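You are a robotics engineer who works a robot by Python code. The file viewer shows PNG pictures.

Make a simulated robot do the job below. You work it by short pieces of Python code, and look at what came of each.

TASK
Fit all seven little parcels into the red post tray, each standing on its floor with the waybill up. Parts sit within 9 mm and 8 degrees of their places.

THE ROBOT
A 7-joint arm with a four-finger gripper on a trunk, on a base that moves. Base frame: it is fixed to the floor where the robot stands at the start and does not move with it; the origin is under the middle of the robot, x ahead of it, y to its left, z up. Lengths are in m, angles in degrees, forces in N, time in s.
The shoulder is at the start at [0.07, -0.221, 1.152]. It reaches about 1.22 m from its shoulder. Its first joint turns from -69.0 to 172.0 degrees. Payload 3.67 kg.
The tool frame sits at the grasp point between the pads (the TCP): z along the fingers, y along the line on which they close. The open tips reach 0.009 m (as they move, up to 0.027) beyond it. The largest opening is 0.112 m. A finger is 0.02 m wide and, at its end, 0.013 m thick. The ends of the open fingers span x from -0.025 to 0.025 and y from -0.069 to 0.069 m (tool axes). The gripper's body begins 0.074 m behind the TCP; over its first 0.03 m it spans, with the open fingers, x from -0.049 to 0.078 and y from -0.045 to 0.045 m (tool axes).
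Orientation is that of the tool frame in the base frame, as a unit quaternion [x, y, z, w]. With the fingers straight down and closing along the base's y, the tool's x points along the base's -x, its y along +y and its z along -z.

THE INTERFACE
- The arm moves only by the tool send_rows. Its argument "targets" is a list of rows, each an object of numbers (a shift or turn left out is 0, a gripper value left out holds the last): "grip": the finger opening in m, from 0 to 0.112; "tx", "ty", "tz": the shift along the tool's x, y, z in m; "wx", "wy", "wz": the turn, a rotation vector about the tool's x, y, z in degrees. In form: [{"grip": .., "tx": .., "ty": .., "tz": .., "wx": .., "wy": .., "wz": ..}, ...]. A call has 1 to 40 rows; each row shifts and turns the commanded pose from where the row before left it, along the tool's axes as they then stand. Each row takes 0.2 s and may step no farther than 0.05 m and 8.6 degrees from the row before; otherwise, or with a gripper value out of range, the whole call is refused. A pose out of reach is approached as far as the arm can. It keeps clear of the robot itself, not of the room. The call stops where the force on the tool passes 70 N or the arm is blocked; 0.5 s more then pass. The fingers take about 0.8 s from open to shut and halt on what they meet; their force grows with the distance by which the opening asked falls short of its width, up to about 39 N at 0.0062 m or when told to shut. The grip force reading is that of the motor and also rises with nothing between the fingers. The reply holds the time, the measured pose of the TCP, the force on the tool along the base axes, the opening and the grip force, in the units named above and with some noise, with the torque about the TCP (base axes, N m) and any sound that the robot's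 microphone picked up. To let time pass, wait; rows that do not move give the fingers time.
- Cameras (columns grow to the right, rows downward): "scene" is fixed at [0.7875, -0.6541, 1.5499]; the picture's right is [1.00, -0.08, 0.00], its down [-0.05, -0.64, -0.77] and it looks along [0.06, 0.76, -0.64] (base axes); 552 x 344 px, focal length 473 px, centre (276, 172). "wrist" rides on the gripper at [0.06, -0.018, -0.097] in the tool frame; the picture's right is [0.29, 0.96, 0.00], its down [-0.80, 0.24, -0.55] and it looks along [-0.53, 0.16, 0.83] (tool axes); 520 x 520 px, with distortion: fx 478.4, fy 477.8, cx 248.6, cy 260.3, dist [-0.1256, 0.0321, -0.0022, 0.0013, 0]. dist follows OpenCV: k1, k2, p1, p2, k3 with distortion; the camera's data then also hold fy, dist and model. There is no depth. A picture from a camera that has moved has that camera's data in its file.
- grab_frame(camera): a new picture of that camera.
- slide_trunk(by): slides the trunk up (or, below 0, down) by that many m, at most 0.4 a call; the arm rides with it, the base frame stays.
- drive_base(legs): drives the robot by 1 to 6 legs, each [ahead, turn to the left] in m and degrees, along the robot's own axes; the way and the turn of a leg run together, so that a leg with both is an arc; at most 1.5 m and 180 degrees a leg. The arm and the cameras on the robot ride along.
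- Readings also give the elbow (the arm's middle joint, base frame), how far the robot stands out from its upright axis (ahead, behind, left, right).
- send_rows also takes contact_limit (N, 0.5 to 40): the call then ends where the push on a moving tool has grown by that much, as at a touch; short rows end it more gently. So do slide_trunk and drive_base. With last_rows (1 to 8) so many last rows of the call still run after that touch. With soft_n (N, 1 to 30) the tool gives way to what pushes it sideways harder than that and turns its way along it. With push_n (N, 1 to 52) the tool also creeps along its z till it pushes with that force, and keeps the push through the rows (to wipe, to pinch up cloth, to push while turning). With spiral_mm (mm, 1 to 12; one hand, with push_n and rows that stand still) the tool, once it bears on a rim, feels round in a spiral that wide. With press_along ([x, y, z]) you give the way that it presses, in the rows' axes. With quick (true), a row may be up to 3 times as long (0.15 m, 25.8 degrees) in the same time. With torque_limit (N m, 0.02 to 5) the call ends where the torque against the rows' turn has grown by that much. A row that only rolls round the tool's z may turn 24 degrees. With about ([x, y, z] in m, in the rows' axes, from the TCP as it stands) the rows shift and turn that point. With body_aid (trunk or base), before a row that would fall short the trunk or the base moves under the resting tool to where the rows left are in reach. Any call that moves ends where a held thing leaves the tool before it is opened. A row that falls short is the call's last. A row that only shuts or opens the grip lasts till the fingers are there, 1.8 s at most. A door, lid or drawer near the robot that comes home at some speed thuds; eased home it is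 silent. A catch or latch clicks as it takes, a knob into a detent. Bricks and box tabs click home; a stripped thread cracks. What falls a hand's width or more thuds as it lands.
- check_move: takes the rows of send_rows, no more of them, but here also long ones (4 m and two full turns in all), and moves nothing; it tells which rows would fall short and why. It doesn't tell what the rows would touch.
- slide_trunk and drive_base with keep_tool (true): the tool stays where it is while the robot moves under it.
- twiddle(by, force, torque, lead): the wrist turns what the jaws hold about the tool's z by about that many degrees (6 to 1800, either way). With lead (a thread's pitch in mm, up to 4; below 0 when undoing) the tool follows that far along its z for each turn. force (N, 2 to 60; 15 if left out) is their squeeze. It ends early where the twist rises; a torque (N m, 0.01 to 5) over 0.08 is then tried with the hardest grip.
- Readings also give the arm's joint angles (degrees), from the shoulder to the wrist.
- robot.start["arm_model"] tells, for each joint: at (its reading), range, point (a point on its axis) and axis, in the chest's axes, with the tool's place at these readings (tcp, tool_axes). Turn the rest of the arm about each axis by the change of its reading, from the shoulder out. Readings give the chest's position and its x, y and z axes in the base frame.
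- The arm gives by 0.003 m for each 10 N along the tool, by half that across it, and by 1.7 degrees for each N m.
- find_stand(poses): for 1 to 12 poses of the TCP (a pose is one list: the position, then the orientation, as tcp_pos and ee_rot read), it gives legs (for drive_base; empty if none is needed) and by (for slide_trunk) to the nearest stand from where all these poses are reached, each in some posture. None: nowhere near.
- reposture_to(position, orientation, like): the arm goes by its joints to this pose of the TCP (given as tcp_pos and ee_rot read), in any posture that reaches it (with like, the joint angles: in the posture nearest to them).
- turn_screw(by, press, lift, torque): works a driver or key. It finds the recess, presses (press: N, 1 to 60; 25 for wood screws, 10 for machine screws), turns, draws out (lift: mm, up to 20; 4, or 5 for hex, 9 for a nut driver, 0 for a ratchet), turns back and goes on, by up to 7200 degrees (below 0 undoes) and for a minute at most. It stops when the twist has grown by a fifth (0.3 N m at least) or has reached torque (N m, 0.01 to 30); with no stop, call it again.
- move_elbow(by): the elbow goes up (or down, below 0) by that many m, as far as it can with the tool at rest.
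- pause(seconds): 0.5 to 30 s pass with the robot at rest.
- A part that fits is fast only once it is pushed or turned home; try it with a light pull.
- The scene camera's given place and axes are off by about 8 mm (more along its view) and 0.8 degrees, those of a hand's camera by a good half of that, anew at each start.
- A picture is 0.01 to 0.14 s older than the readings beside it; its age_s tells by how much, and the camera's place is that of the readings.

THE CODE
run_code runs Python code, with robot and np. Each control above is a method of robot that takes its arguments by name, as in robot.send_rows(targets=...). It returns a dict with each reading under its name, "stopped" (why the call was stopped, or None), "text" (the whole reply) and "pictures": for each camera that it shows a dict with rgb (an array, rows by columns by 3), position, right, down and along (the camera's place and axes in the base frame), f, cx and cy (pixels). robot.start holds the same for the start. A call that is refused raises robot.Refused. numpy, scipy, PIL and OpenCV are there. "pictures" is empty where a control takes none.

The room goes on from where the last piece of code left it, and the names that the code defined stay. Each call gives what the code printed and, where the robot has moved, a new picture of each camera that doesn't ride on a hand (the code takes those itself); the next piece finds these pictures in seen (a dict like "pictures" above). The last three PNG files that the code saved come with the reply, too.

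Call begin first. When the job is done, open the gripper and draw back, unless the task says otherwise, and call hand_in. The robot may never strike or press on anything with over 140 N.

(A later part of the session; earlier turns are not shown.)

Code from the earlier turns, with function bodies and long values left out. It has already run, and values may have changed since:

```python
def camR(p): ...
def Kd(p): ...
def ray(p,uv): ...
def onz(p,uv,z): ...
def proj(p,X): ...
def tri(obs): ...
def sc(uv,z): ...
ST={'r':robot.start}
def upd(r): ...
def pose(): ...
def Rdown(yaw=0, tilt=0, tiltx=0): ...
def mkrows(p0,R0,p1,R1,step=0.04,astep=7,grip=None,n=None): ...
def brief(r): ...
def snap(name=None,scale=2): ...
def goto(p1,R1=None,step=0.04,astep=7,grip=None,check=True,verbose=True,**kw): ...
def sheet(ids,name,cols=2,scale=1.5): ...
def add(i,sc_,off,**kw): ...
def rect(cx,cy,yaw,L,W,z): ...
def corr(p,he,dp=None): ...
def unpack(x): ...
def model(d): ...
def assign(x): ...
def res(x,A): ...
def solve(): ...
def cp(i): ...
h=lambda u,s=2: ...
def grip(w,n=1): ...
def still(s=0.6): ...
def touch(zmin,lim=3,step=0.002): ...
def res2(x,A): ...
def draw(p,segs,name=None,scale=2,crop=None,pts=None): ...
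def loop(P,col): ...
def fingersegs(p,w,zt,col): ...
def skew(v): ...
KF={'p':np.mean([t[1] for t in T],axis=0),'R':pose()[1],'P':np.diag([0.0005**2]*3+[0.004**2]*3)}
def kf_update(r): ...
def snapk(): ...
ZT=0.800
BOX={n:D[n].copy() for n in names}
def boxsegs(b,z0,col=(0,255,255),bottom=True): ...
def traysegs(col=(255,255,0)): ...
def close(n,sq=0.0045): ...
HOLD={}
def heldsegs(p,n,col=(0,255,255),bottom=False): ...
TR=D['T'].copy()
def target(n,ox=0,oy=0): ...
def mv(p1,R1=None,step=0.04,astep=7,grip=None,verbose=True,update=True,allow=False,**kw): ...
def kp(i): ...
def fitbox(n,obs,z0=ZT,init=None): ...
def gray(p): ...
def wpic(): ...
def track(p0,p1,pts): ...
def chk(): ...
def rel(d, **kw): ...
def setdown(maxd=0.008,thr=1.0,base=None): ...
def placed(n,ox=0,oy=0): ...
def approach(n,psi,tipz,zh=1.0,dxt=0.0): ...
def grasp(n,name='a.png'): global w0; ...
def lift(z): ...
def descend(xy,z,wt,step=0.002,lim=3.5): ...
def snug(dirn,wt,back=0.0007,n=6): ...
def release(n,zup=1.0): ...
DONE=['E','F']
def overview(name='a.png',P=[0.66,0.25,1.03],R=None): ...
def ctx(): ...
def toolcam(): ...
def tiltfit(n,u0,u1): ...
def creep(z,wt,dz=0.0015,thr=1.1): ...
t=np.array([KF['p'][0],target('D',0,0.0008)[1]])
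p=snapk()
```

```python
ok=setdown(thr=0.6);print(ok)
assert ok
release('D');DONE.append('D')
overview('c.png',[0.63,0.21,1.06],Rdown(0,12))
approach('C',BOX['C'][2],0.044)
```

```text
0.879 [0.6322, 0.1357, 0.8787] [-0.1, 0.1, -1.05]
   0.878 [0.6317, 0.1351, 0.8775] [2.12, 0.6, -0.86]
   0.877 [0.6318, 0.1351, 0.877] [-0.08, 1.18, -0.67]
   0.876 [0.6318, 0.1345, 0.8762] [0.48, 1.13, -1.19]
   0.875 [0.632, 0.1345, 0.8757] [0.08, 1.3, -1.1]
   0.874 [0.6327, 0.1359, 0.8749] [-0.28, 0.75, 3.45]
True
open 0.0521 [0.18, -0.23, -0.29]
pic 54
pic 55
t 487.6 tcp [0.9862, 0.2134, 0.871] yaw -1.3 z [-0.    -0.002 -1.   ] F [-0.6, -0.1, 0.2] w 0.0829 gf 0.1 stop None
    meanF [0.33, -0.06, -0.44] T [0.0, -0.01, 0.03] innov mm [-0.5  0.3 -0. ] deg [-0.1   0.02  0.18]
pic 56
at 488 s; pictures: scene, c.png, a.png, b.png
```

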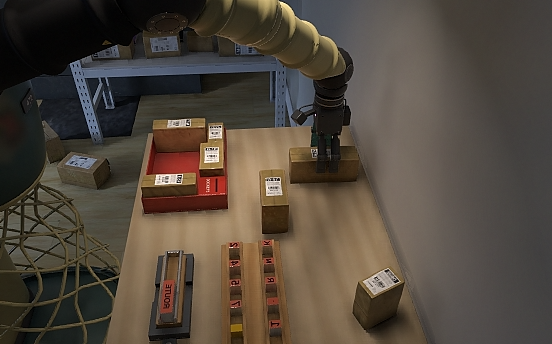

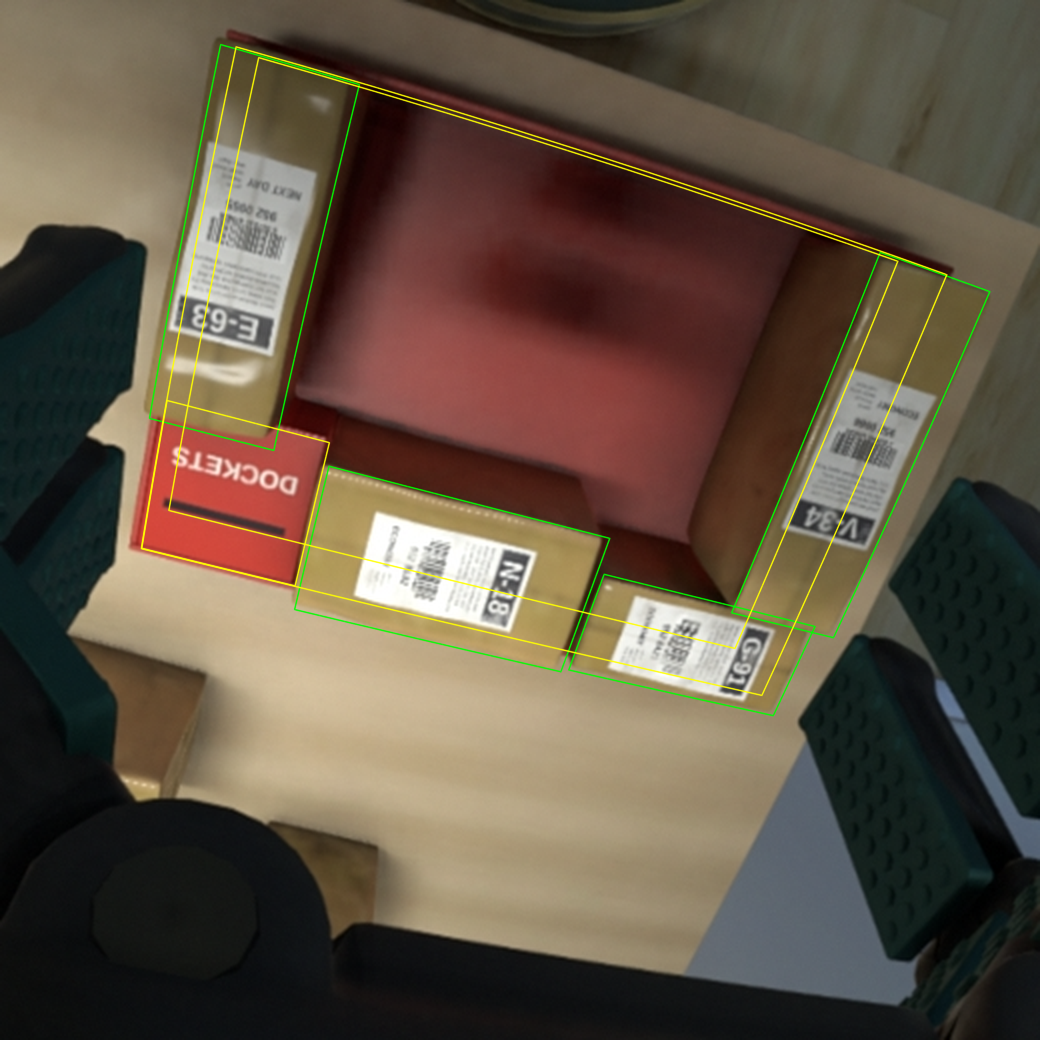

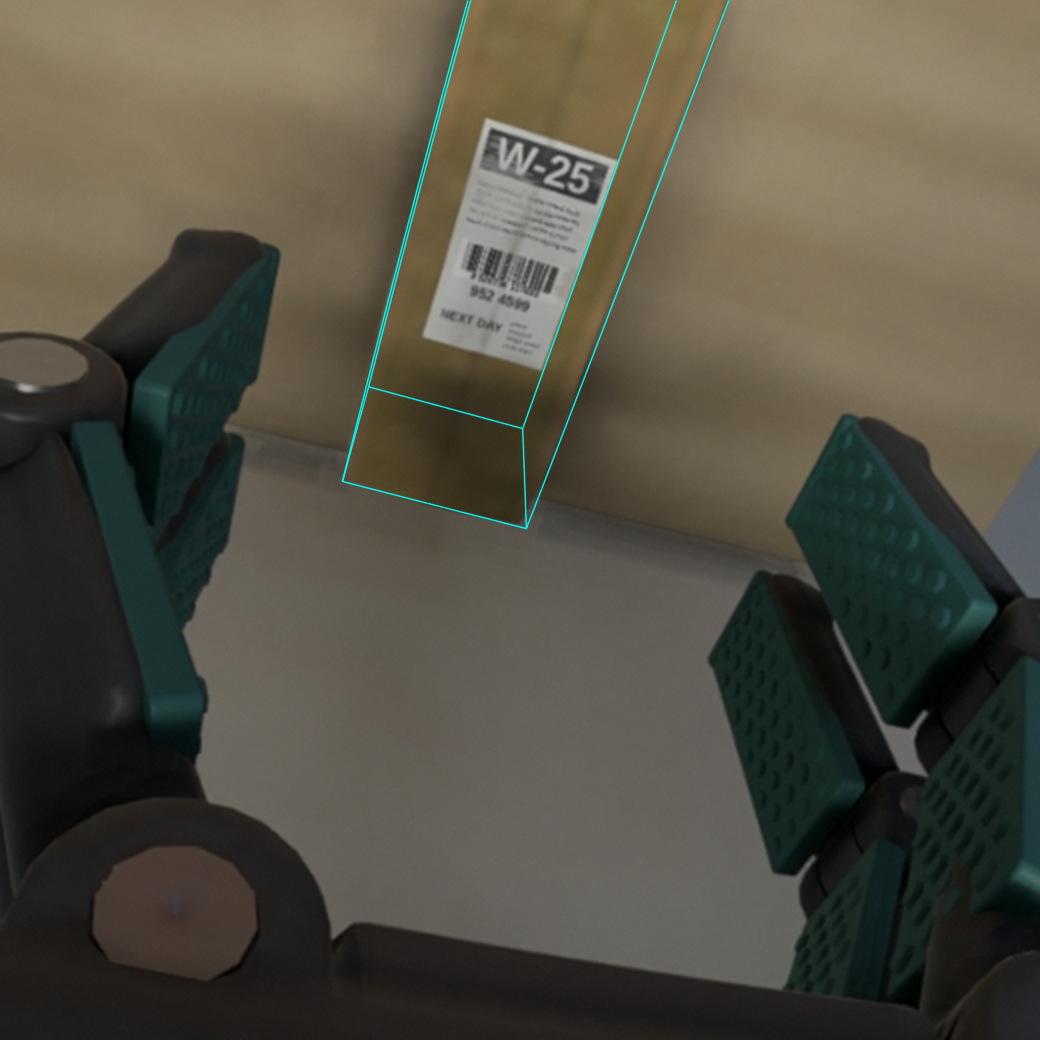

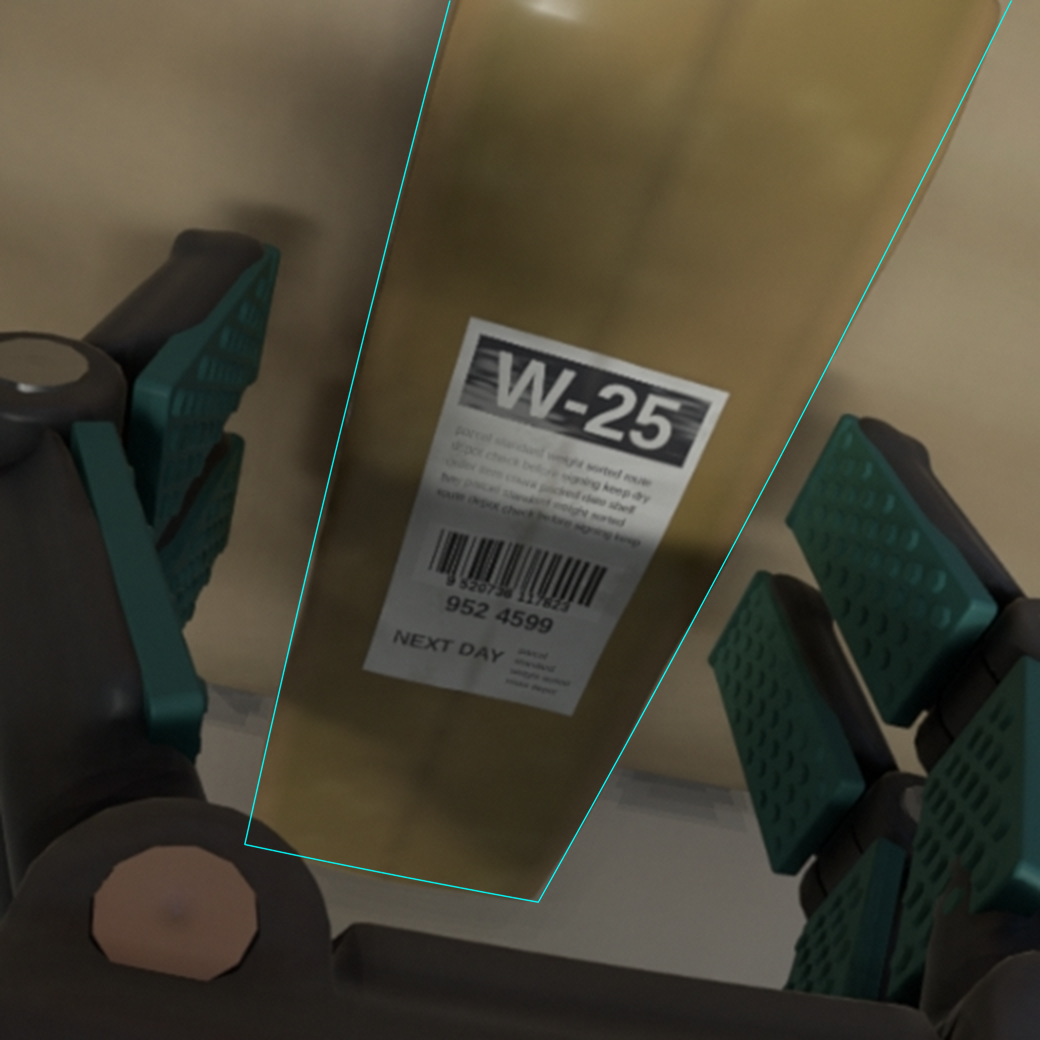

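```python
LP=[(265,185),(325,207),(212,322)]
grasp('C')
lift(0.968)
t=target('C',0.008,0.0)
mv([0.78,0.24,0.968],Rdown(-90+TR[2]),step=0.015,astep=5,verbose=False);chk()
mv([t[0],t[1],0.968],step=0.015);chk()
descend(t,0.956,1.8,step=0.004);chk()
p=snapk();draw(p,heldsegs(p,'C',bottom=True)+ctx(),'b.png')
print(ST['r']['joint angles'])
```

```text
closed 0.0577 22.5 [-0.5, 0.5, -0.1]
0.0577 22.5 [0.09, 0.07, -1.85] [-0.04, 0.0, 0.0] [-0.  0. -0.  0.  0.  0.]
pic 57
   hold 0.0577 22.8 [-0.   0.  -0.   0.   0.   0.1]
   hold 0.0577 22.3 [-0.   0.  -0.   0.   0.   0.1]
   hold 0.0577 22.4 [-0.  -0.1 -0.  -0.1  0.1 -0. ]
t 506.4 tcp [0.6096, 0.2416, 0.9675] yaw -90.0 z [ 0.001 -0.001 -1.   ] F [-0.4, 0.1, -1.0] w 0.0577 gf 21.6 stop None
    meanF [-0.02, 0.08, -1.64] T [0.0, -0.01, -0.03] innov mm [ 0.3  0.2 -0.5] deg [-0.07 -0.07 -0.06]
   hold 0.0577 21.6 [-0.1  0.  -0.  -0.1  0.1 -0.1]
t 507.9 tcp [0.6101, 0.2417, 0.9556] yaw -90.0 z [ 0.001 -0.001 -1.   ] F [-0.1, 0.9, -2.0] w 0.0577 gf 22.0 stop None
    meanF [-0.14, 0.07, -1.83] T [0.01, -0.01, 0.0] innov mm [ 0.8  0.3 -0.4] deg [-0.06 -0.05 -0.05]
   hold 0.0577 22.0 [-0.1  0.  -0.  -0.1  0.1 -0. ]
pic 58
[155.7, -6.7, 32.6, 134.9, -20.9, -22.3, 141.9]
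at 508 s; pictures: scene, a.png, b.png
```

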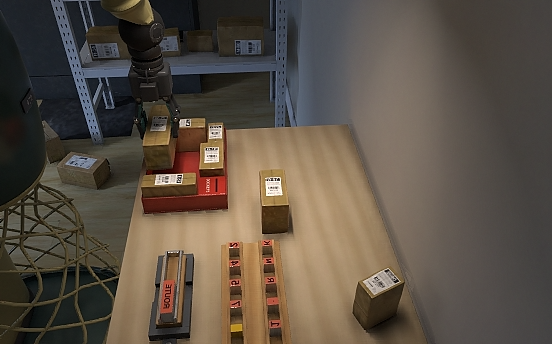

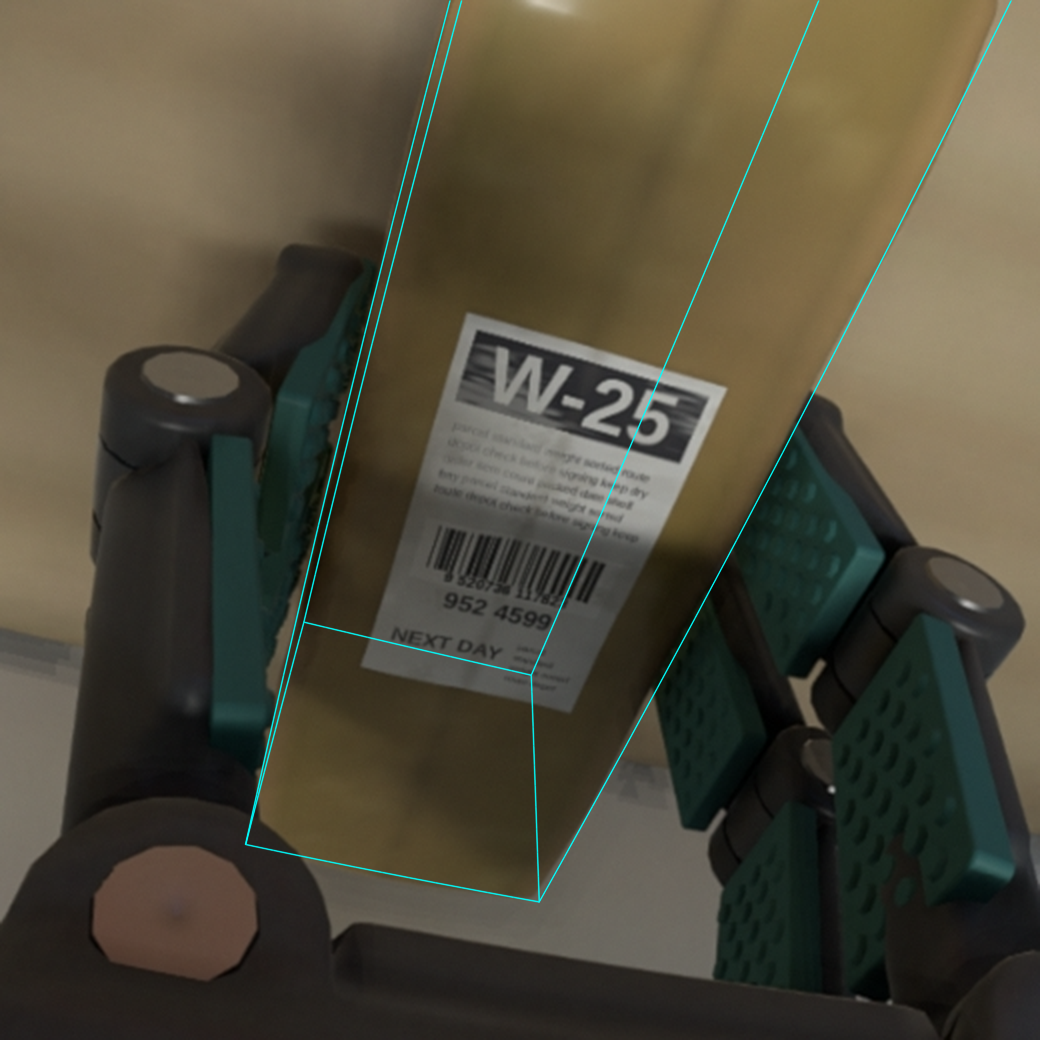

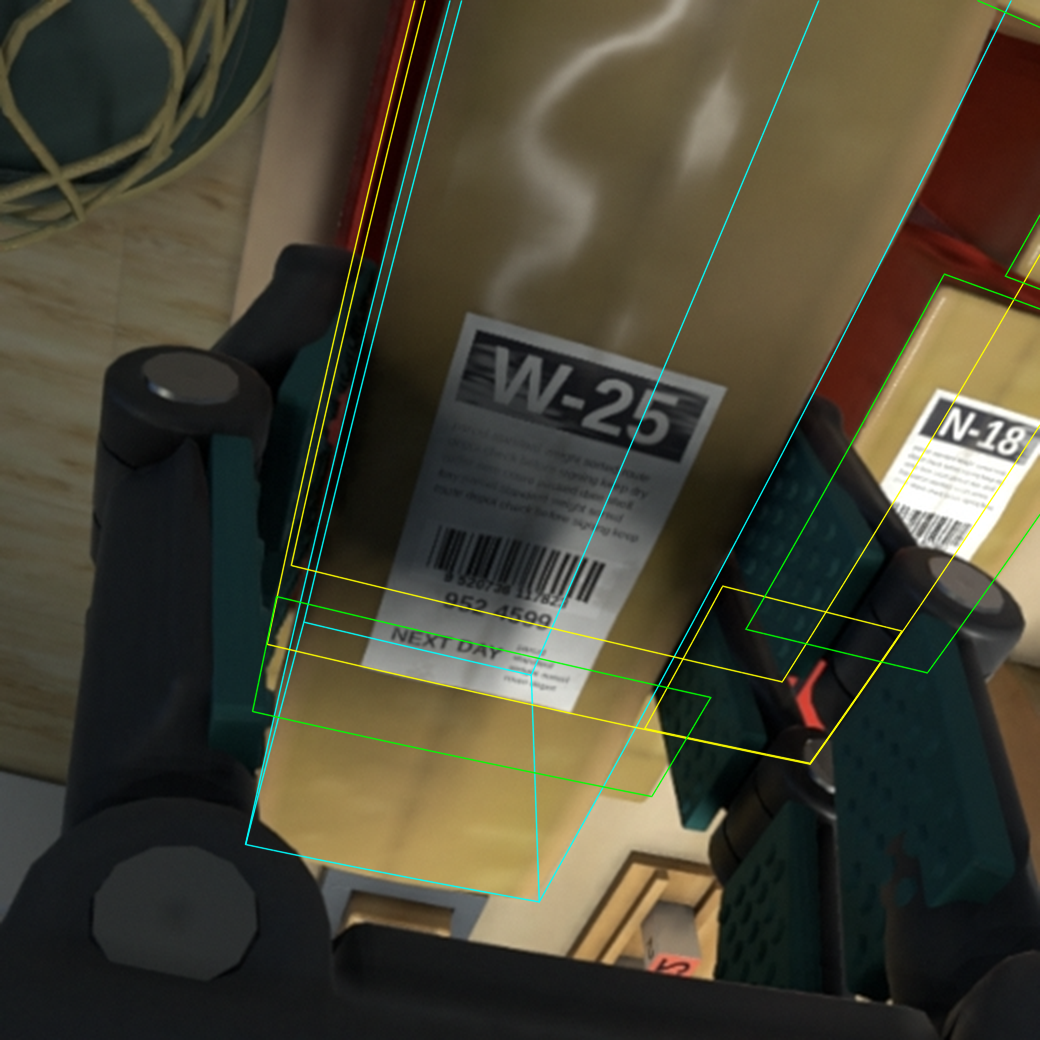

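```python
mv([t[0],t[1],0.953],step=0.002,verbose=False)
creep(0.941,1.8,dz=0.0012);chk()
descend(t,0.880,1.8,step=0.003);chk()
t=target('C',0.001,0.0)
mv([t[0],t[1],0.880],step=0.001,contact_limit=3.5,allow=True)
print(snug([-1,0,0],1.8))
p=snapk();draw(p,heldsegs(p,'C')+ctx(),'b.png')
```

```text
creep 0.9518 [ 0.2 -0.2 -0.4] [-0.04, -0.01, 0.0]
   creep 0.9506 [-0.   0.2 -0.1] [-0.02, -0.01, 0.02]
   creep 0.9494 [0.2 0.1 0. ] [0.03, 0.02, 0.0]
   creep 0.9482 [-0.2 -0.   0. ] [0.0, -0.01, -0.02]
   creep 0.947 [0.2 0.2 0.2] [-0.02, 0.0, -0.01]
   creep 0.9458 [ 0.2 -0.3 -0.1] [0.01, 0.01, 0.0]
   creep 0.9446 [-0.2 -0.2 -0.6] [0.02, 0.0, 0.06]
   creep 0.9434 [-0.2 -0.3  0. ] [-0.04, 0.03, 0.05]
   creep 0.9422 [ 0.  -0.2 -0.3] [0.02, 0.04, -0.04]
   creep 0.941 [-0.1 -0.2  0.1] [0.0, 0.03, 0.04]
   hold 0.0577 22.2 [-0.1  0.  -0.1 -0.1  0.1 -0.1]
t 529.5 tcp [0.61, 0.2405, 0.8795] yaw -90.0 z [ 0.001 -0.001 -1.   ] F [-0.1, -0.3, -1.7] w 0.0577 gf 22.0 stop None
    meanF [0.22, -0.42, -1.58] T [0.02, 0.01, 0.0] innov mm [ 0.7 -0.9 -0.5] deg [-0.05 -0.04 -0.04]
   hold 0.0577 22.0 [-0.1 -0.  -0.1 -0.1  0.1 -0.1]
t 531.9 tcp [0.6009, 0.2419, 0.88] yaw -90.0 z [ 0.001 -0.001 -1.   ] F [-0.7, 0.7, -2.5] w 0.0577 gf 22.0 stop None
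    meanF [0.0, -0.03, -1.98] T [0.01, 0.01, -0.02] innov mm [-1.4  0.5  0. ] deg [-0.04 -0.03 -0.04]
  snug [0.6014 0.2415 0.88  ] [ 0.01  0.07 -1.73]
  snug [0.6007 0.2415 0.88  ] [ 0.15 -0.23 -1.61]
  snug [0.6    0.2415 0.88  ] [-0.03  0.18 -1.92]
  snug [0.5993 0.2415 0.88  ] [-0.1   0.14 -1.84]
  snug [0.5986 0.2415 0.88  ] [ 2.76 -0.1  -1.28]
True
pic 59
at 540 s; pictures: scene, b.png
```

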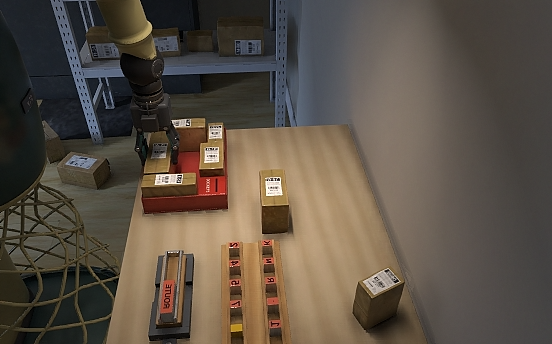

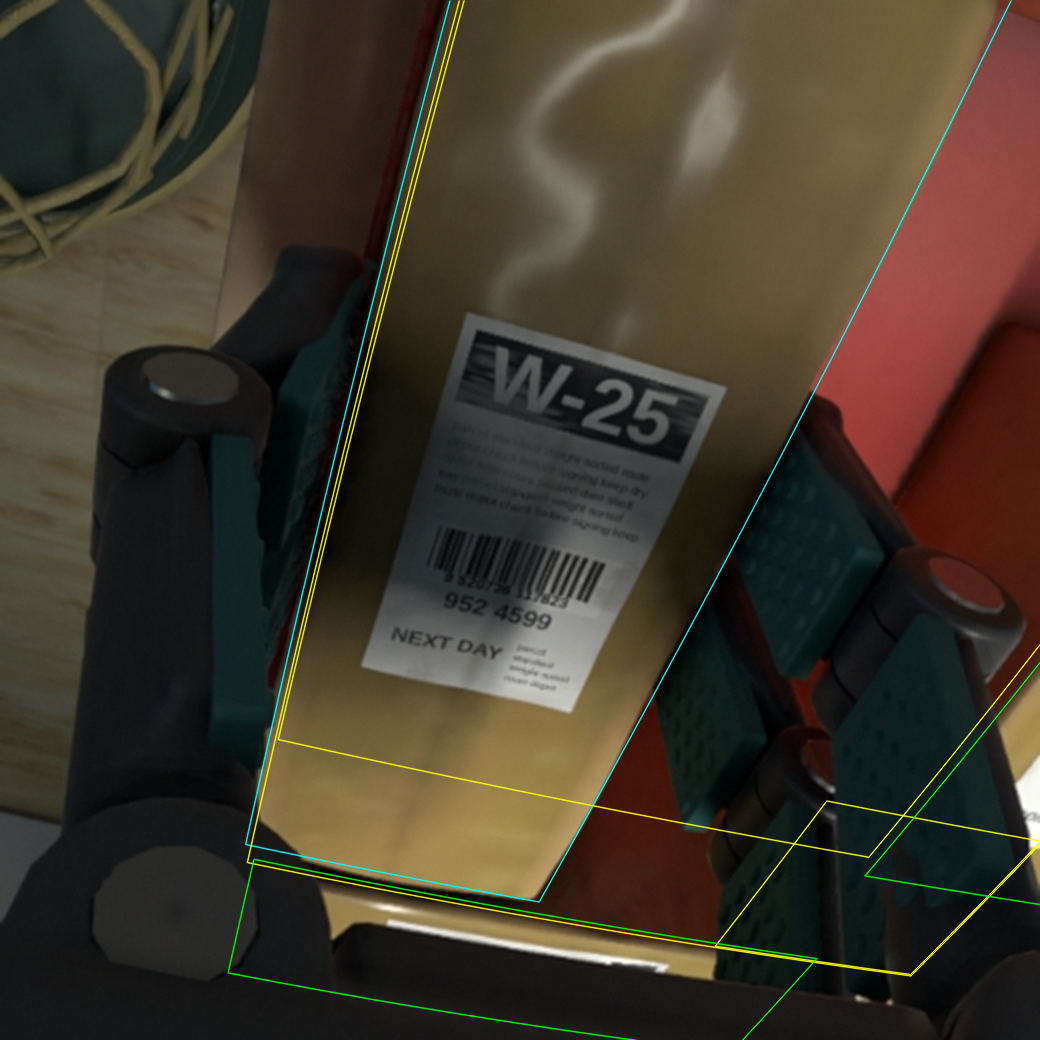

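```python
ok=setdown(thr=0.6);print(ok)
assert ok
release('C');DONE.append('C')
overview('c.png',[0.65,0.22,1.06],Rdown(0,12))
b=BOX['G']
mv([0.96,-0.19,1.02],Rdown(b[2]),step=0.035,grip=0.0675,verbose=False)
mv([b[0],b[1],1.02],step=0.005,contact_limit=5)
p=snapk();draw(p,boxsegs(b,ZT),'a.png')
```

```text
0.879 [0.5984, 0.2401, 0.8802] [2.7, 0.11, -0.92]
   0.878 [0.6001, 0.2406, 0.8781] [-0.13, 0.21, -2.02]
   0.877 [0.5996, 0.2404, 0.8761] [0.12, -0.09, -1.51]
   0.876 [0.5995, 0.2404, 0.876] [2.59, -0.49, 0.44]
   0.875 [0.5995, 0.2404, 0.876] [2.94, -0.12, 3.29]
True
open 0.0671 [0.02, -0.15, -0.01]
pic 60
t 566.7 tcp [1.0166, -0.1836, 1.0196] yaw 23.9 z [ 0.001 -0.004 -1.   ] F [-0.2, 0.9, 0.4] w 0.0681 gf 0.1 stop None
    meanF [-0.04, 0.21, 0.25] T [-0.02, 0.0, -0.04] innov mm [ 0.  -0.5 -0.4] deg [-0.19 -0.05  0.06]
pic 61
at 567 s; pictures: scene, c.png, a.png
```

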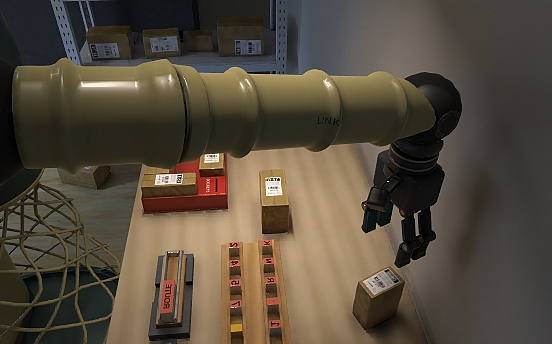

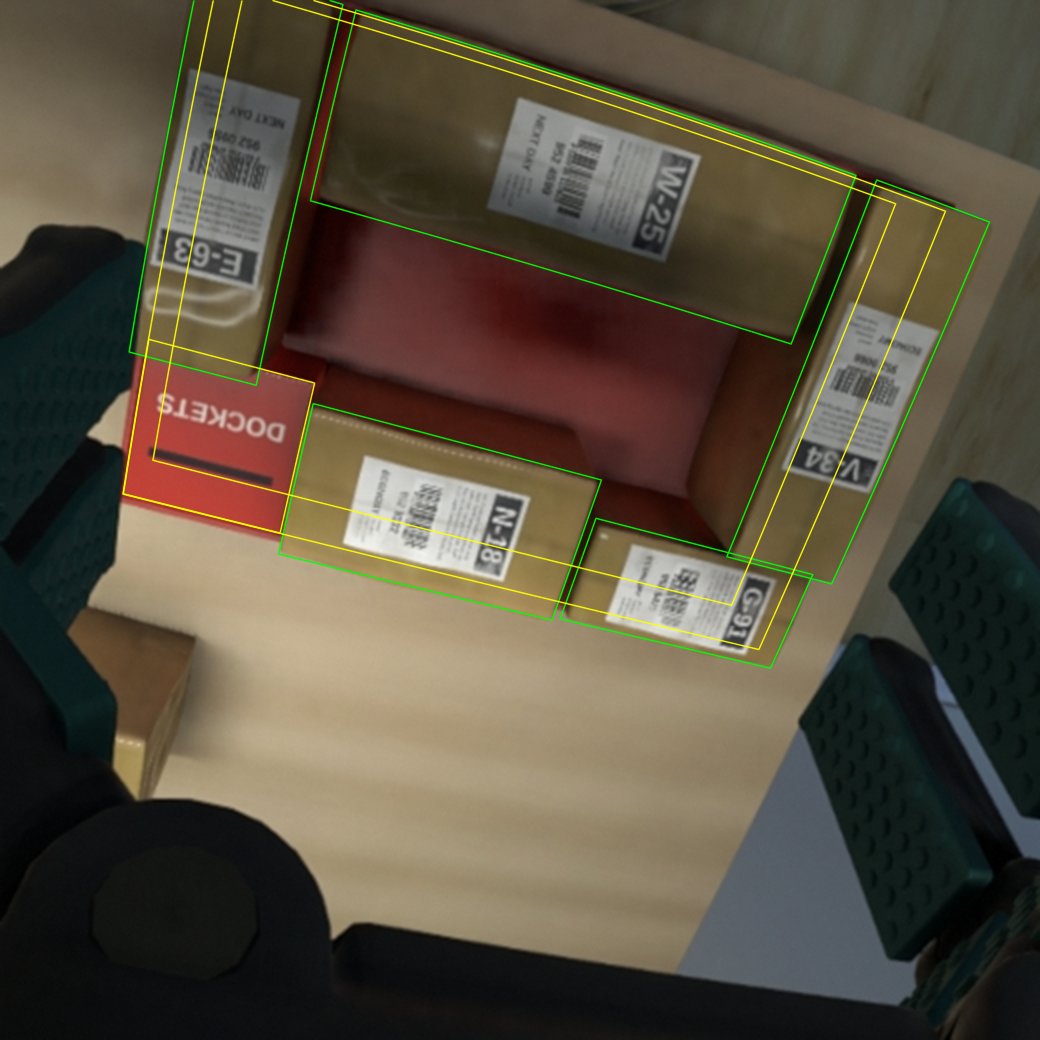

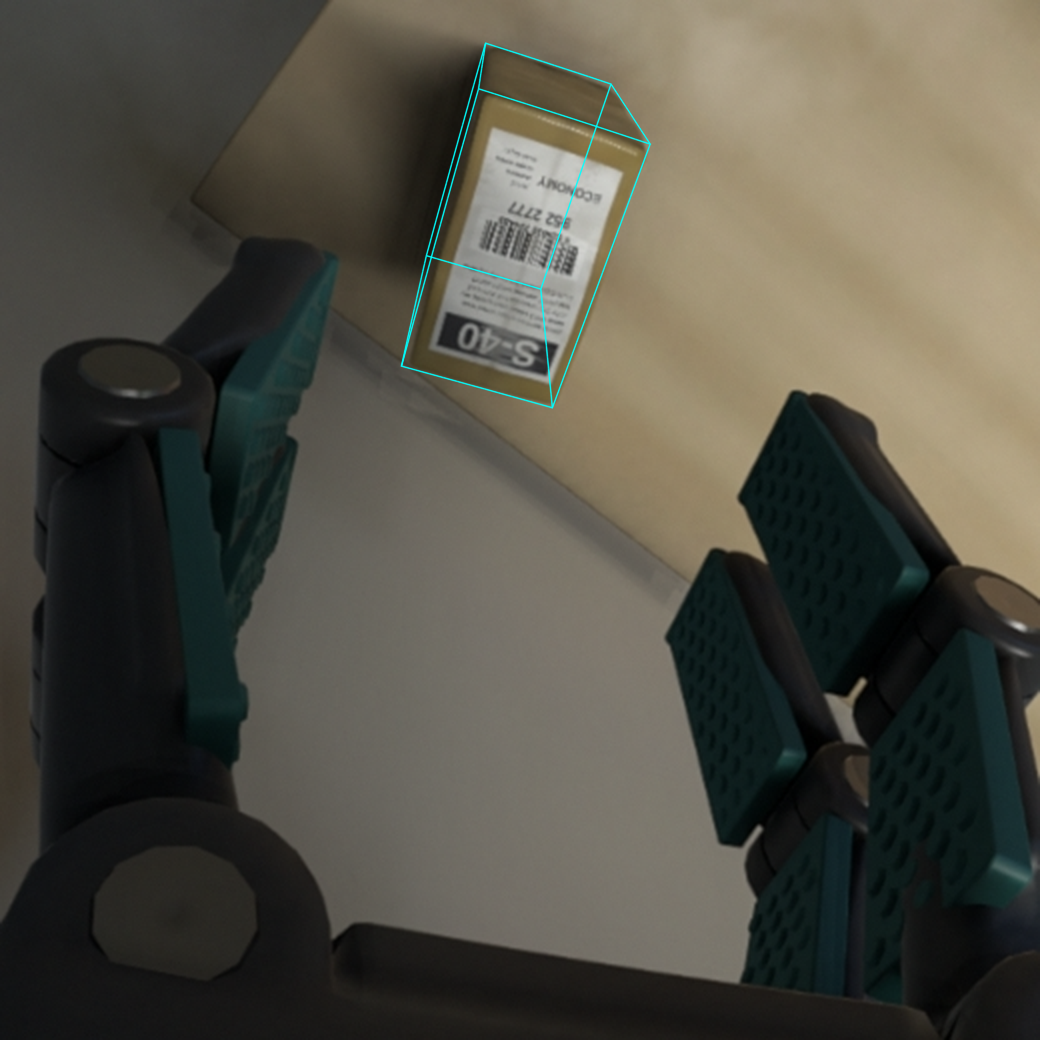

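```python
b=BOX['G'];tipz=0.078
mv([b[0],b[1],ZT+b[5]+0.042],step=0.015,verbose=False)
mv([b[0],b[1],ZT+tipz+0.027],step=0.005,contact_limit=4)
HOLD['G']=[0,0,0,tipz+0.027]
p=snapk();draw(p,boxsegs(b,ZT),'b.png')
```

```text
t 571.5 tcp [1.0162, -0.1819, 0.9041] yaw 23.9 z [ 0.001 -0.004 -1.   ] F [-0.3, -0.3, -0.6] w 0.0681 gf 0.2 stop None
    meanF [-0.18, 0.13, 0.29] T [0.01, 0.02, 0.02] innov mm [-0.4  1.2 -0.9] deg [-0.13 -0.03  0.06]
pic 62
at 571 s; pictures: scene, b.png
```

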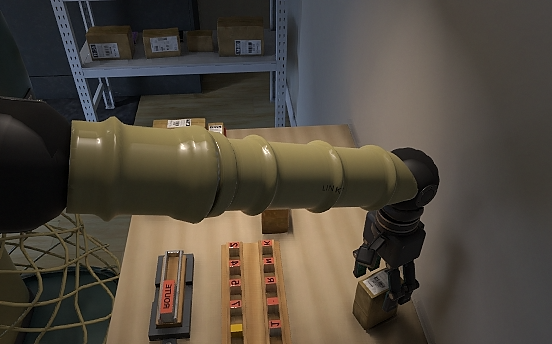

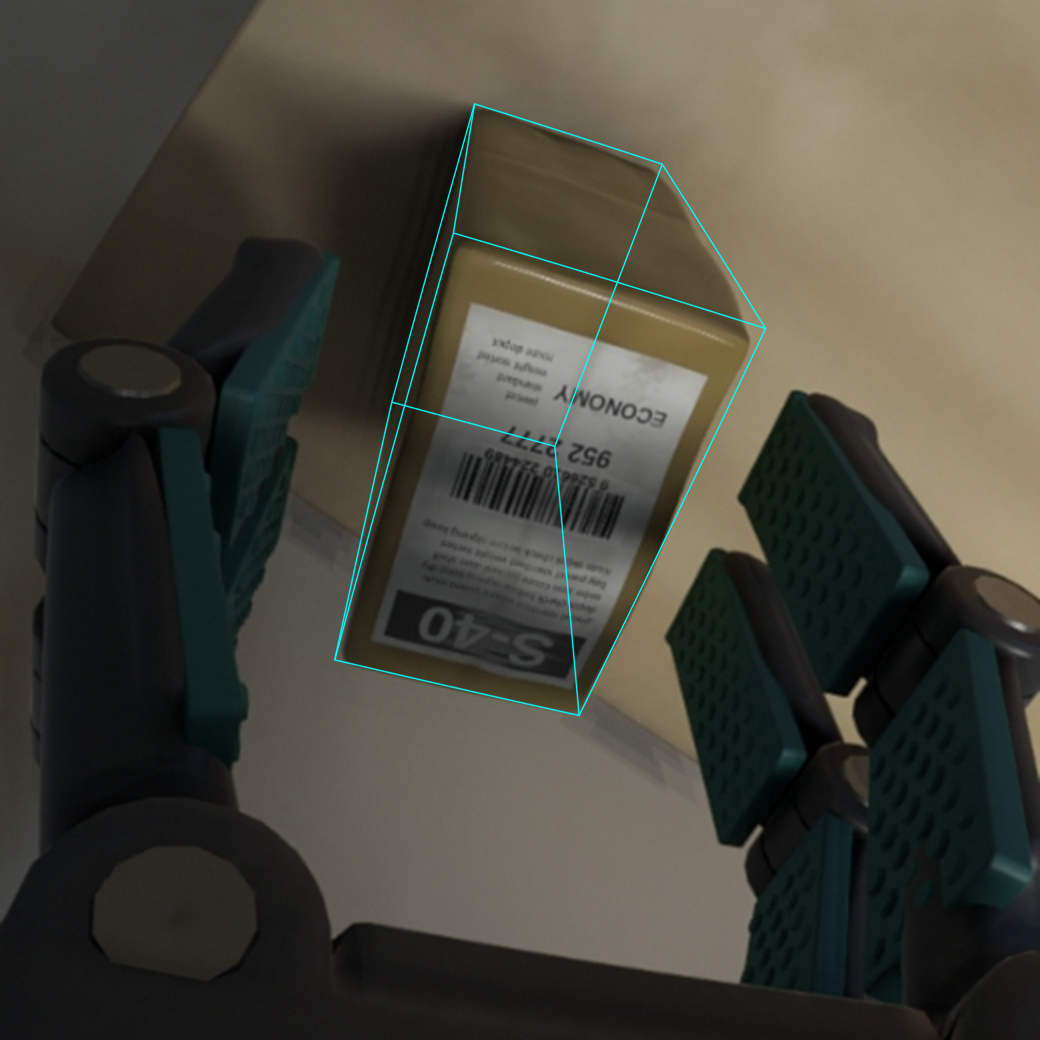

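```python
LP=[(225,308),(270,322),(305,205)]
HOLD['G'][0]=-0.0003
grasp('G')
mv([0.97,-0.12,KF['p'][2]+0.004],step=0.01,verbose=False);chk()
lift(1.002)
t=target('G',-0.0008,-0.0005)
mv([0.72,0.25,1.002],Rdown(TR[2]),step=0.018,astep=5,verbose=False);chk()
mv([t[0],t[1],1.002],step=0.015);chk()
descend(t,0.990,1.0,step=0.004);chk()
p=snapk();draw(p,heldsegs(p,'G',bottom=True)+ctx(),'b.png')
print(ST['r']['joint angles'])
```

```text
closed 0.0424 19.7 [0.1, 0.1, -0.8]
0.0424 19.1 [-0.2, 0.12, -0.98] [0.0, -0.02, 0.06] [ 0.  0. -0. -0. -0. -0.]
pic 63
   hold 0.0424 19.6 [ 0.   0.  -0.1 -0.  -0.  -0. ]
   hold 0.0424 19.5 [ 0.  0. -0. -0. -0. -0.]
   hold 0.0424 19.0 [ 0. -0. -0. -0. -0. -0.]
   hold 0.0424 19.6 [ 0.   0.  -0.3 -0.  -0.1  0. ]
t 594.0 tcp [0.6681, 0.3014, 1.0011] yaw 0.3 z [-0.002 -0.    -1.   ] F [-0.4, 0.2, -1.3] w 0.0424 gf 18.9 stop None
    meanF [-0.25, 0.23, -1.2] T [0.0, -0.02, 0.0] innov mm [ 0.2  0.4 -0.9] deg [-0.04  0.12  0.24]
   hold 0.0424 18.9 [-0.1  0.2 -0.4 -0.1 -0.   0. ]
t 595.6 tcp [0.6673, 0.3022, 0.9879] yaw 0.3 z [-0.002 -0.    -1.   ] F [0.2, 0.0, 0.0] w 0.0424 gf 19.1 stop None
    meanF [0.13, 0.01, -0.3] T [0.0, -0.01, 0.0] innov mm [-0.6  1.2 -2.1] deg [-0.02  0.11  0.22]
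   hold 0.0424 19.1 [-0.1  0.2 -0.3 -0.  -0.   0. ]
pic 64
[135.2, 11.9, 53.3, 123.8, -57.9, -50.4, 85.0]
at 596 s; pictures: scene, a.png, b.png
```

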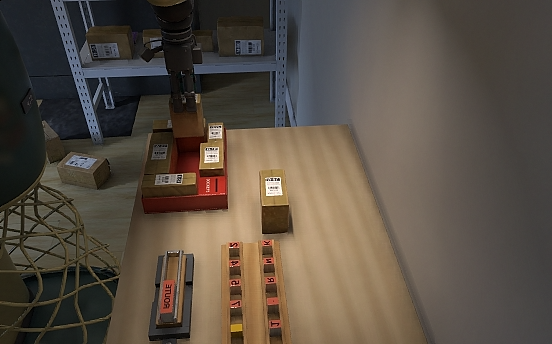

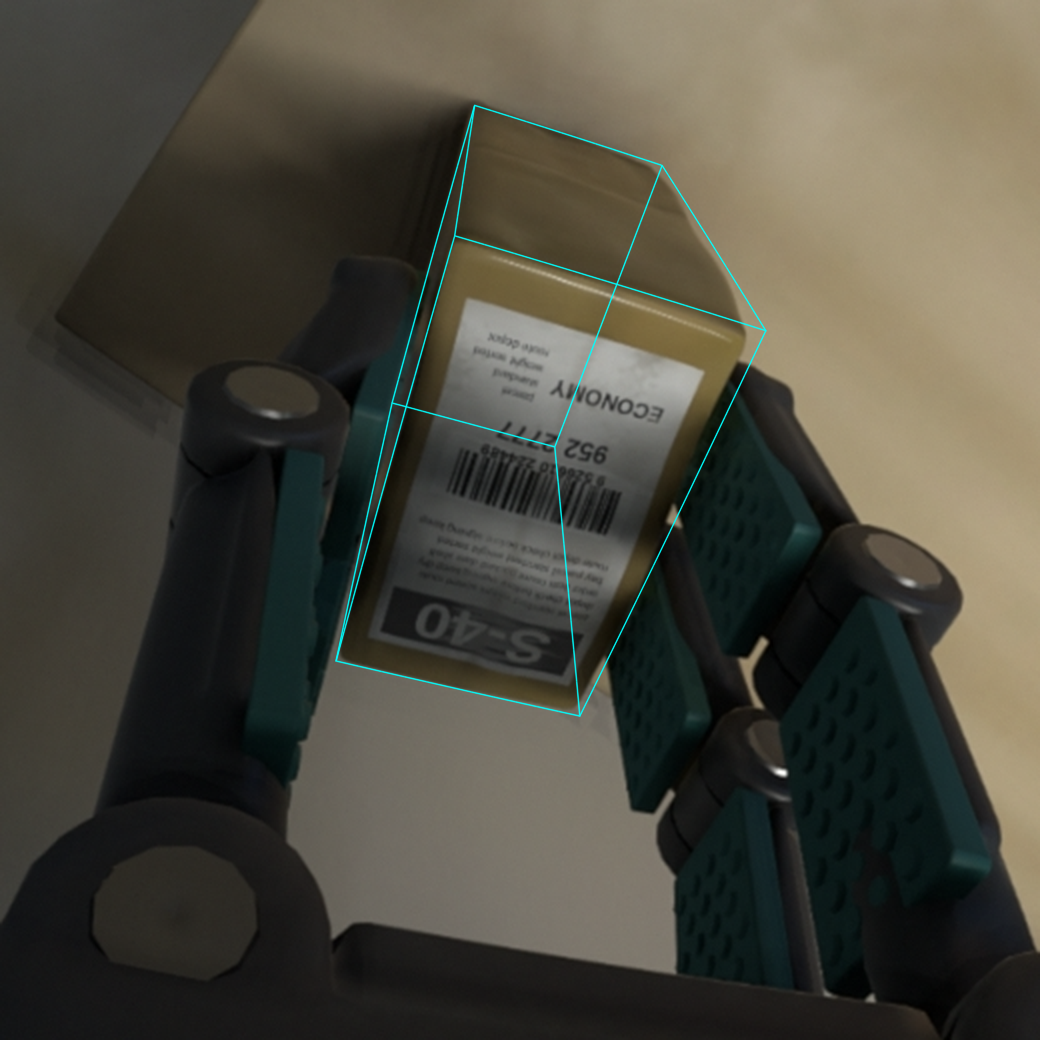

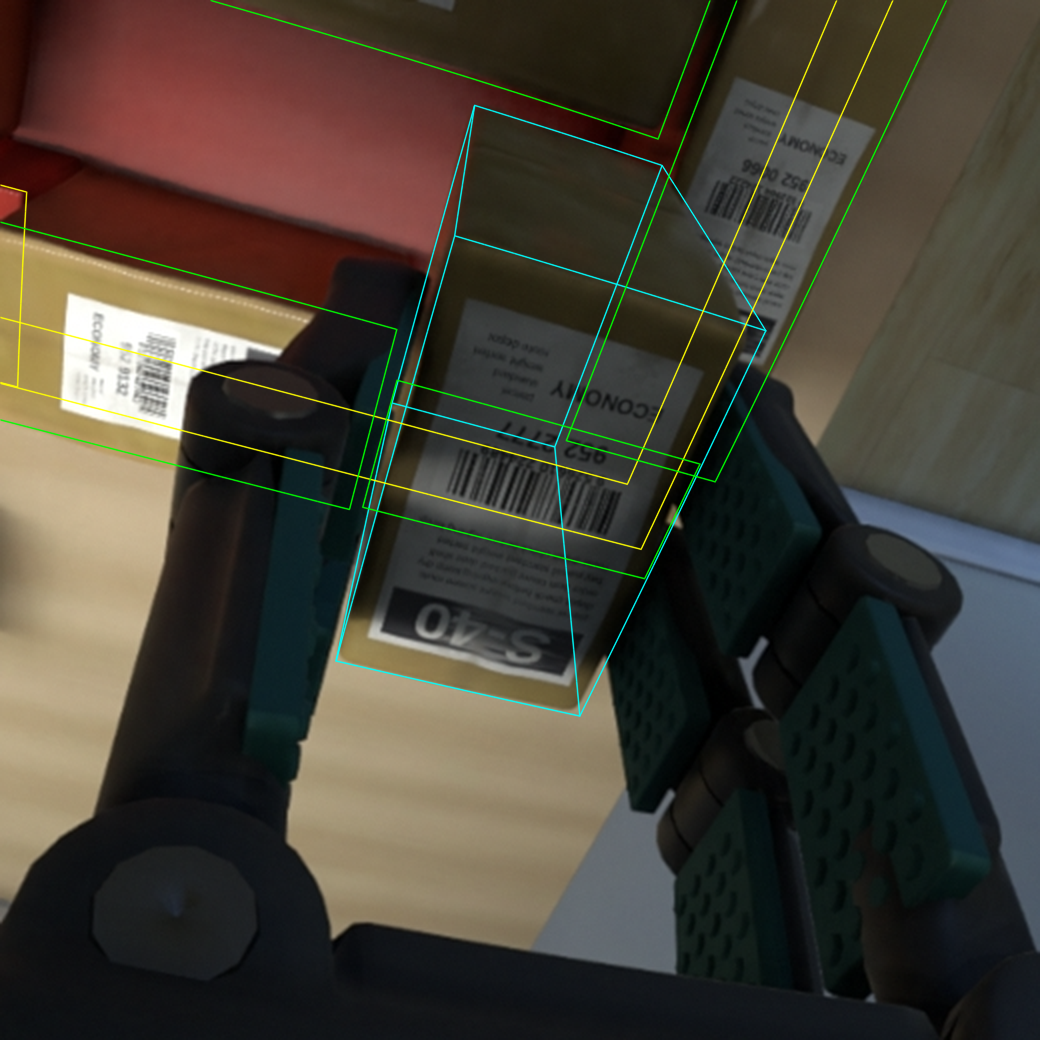

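```python
mv([t[0],t[1],0.987],step=0.002,verbose=False)
creep(0.964,1.0,dz=0.0015);chk()
descend(t,0.914,1.0,step=0.003);chk()
print(snug([0,1,0],1.0,n=7))
p=snapk();draw(p,heldsegs(p,'G')+ctx(),'b.png')
```

```text
creep 0.9855 [0.  0.2 0.1] [0.03, -0.02, -0.01]
   creep 0.984 [-0.2 -0.2  0.1] [-0.01, -0.02, 0.03]
   creep 0.9825 [-0.1  0.1 -0.1] [0.03, -0.03, -0.04]
   creep 0.981 [0.1 0.3 0.2] [-0.02, 0.0, 0.03]
   creep 0.9795 [0.3 0.1 0. ] [0.01, 0.0, -0.01]
   creep 0.978 [ 0.1 -0.  -0.2] [0.02, 0.0, -0.02]
   creep 0.9765 [0.1 0.  0.1] [0.04, 0.03, -0.01]
   creep 0.975 [ 0.1  0.  -0.1] [-0.01, 0.0, -0.03]
   creep 0.9735 [ 0.2 -0.   0.2] [-0.01, 0.03, -0.01]
   creep 0.972 [ 0.1 -0.3  0.2] [-0.03, 0.0, 0.02]
   creep 0.9705 [0.  0.2 0.3] [-0.01, -0.02, 0.02]
   creep 0.969 [-0.3  0.1  0.1] [0.03, -0.01, 0.02]
   creep 0.9675 [ 0.1 -0.3  0.3] [0.02, 0.04, 0.01]
   creep 0.966 [-0.  -0.1  0.1] [0.01, -0.02, 0.01]
   creep 0.9645 [ 0.1 -0.2  0.3] [0.03, -0.04, 0.01]
   creep 0.964 [ 0.  -0.1  0.1] [-0.01, -0.01, 0.0]
   hold 0.0424 19.5 [-0.1  0.2 -0.3 -0.1 -0.1  0. ]
t 625.2 tcp [0.6698, 0.3001, 0.9144] yaw 0.3 z [-0.002 -0.    -1.   ] F [-0.9, 0.5, -1.6] w 0.0424 gf 19.5 stop None
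    meanF [-0.08, -0.04, -1.23] T [0.01, 0.01, 0.02] innov mm [ 1.9 -0.9  0.4] deg [-0.01  0.11  0.2 ]
   hold 0.0424 19.5 [-0.   0.1 -0.3 -0.  -0.1 -0. ]
  snug [0.6683 0.3015 0.9141] [-0.09 -0.22 -1.06]
  snug [0.6683 0.3022 0.9141] [-0.13  0.08 -1.12]
  snug [0.6683 0.3029 0.9141] [ 0.05 -0.18 -0.98]
  snug [0.6683 0.3036 0.9141] [-0.11  0.1  -0.83]
  snug [0.6683 0.3043 0.9141] [ 0.11  0.28 -0.65]
  snug [0.6683 0.305  0.9141] [ 0.21 -1.72 -1.  ]
True
pic 65
at 636 s; pictures: scene, b.png
```

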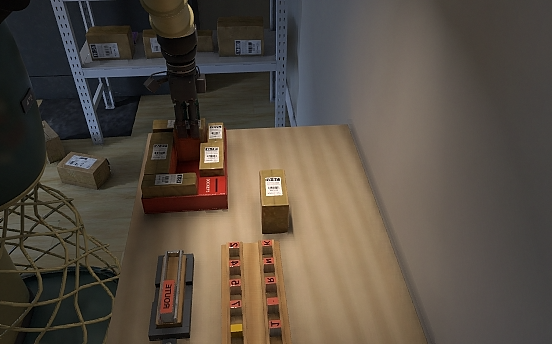

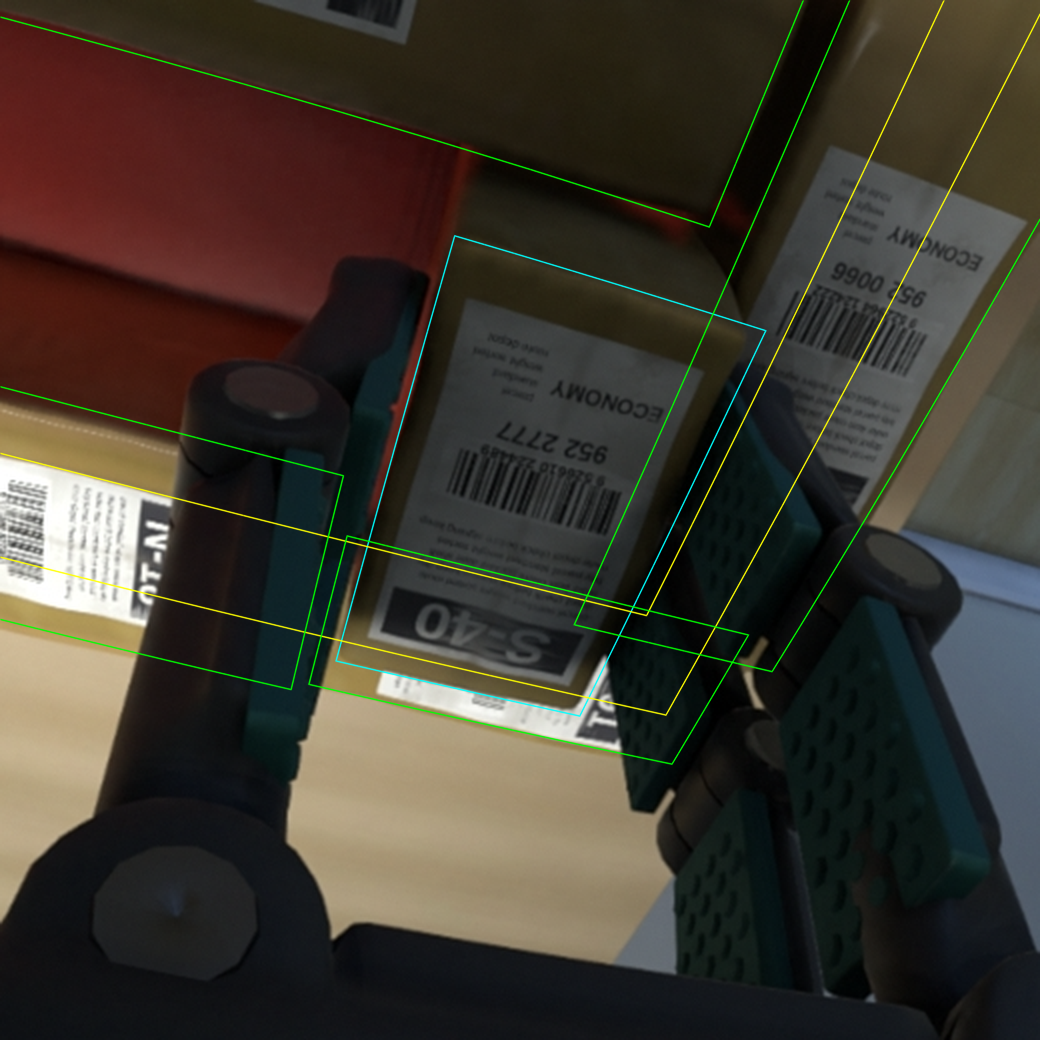

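```python
rel(np.array([0,-0.0006,0]))
ok=setdown(thr=0.7);print(ok,ST['r']['ft_torque'])
assert ok
release('G',1.03);DONE.append('G')
overview('c.png',[0.665,0.24,1.06],Rdown(-90,12))
approach('B',BOX['B'][2]-180,0.0685,zh=1.02)
```

```text
0.9131 [0.6688, 0.304, 0.9129] [0.31, 0.31, -0.92]
   0.9121 [0.6681, 0.3048, 0.9125] [0.22, -0.31, -0.83]
   0.9111 [0.6689, 0.3039, 0.9121] [0.06, -0.15, -0.86]
   0.9101 [0.6676, 0.3032, 0.9109] [-0.37, -0.68, 0.1]
   0.9091 [0.6675, 0.3031, 0.9108] [-0.64, -0.18, 2.69]
True [0.1, -0.07, 0.03]
open 0.0517 [-0.14, 0.13, 0.8]
pic 66
pic 67
t 664.7 tcp [0.8569, 0.0862, 0.8964] yaw -91.3 z [ 0.004  0.001 -1.   ] F [0.1, -0.6, 0.9] w 0.0828 gf 0.0 stop None
    meanF [-0.04, 0.33, -0.05] T [-0.01, -0.01, 0.0] innov mm [ 1.  -0.5  0.9] deg [ 0.07 -0.19 -0.33]
pic 68
at 665 s; pictures: scene, c.png, a.png, b.png
```

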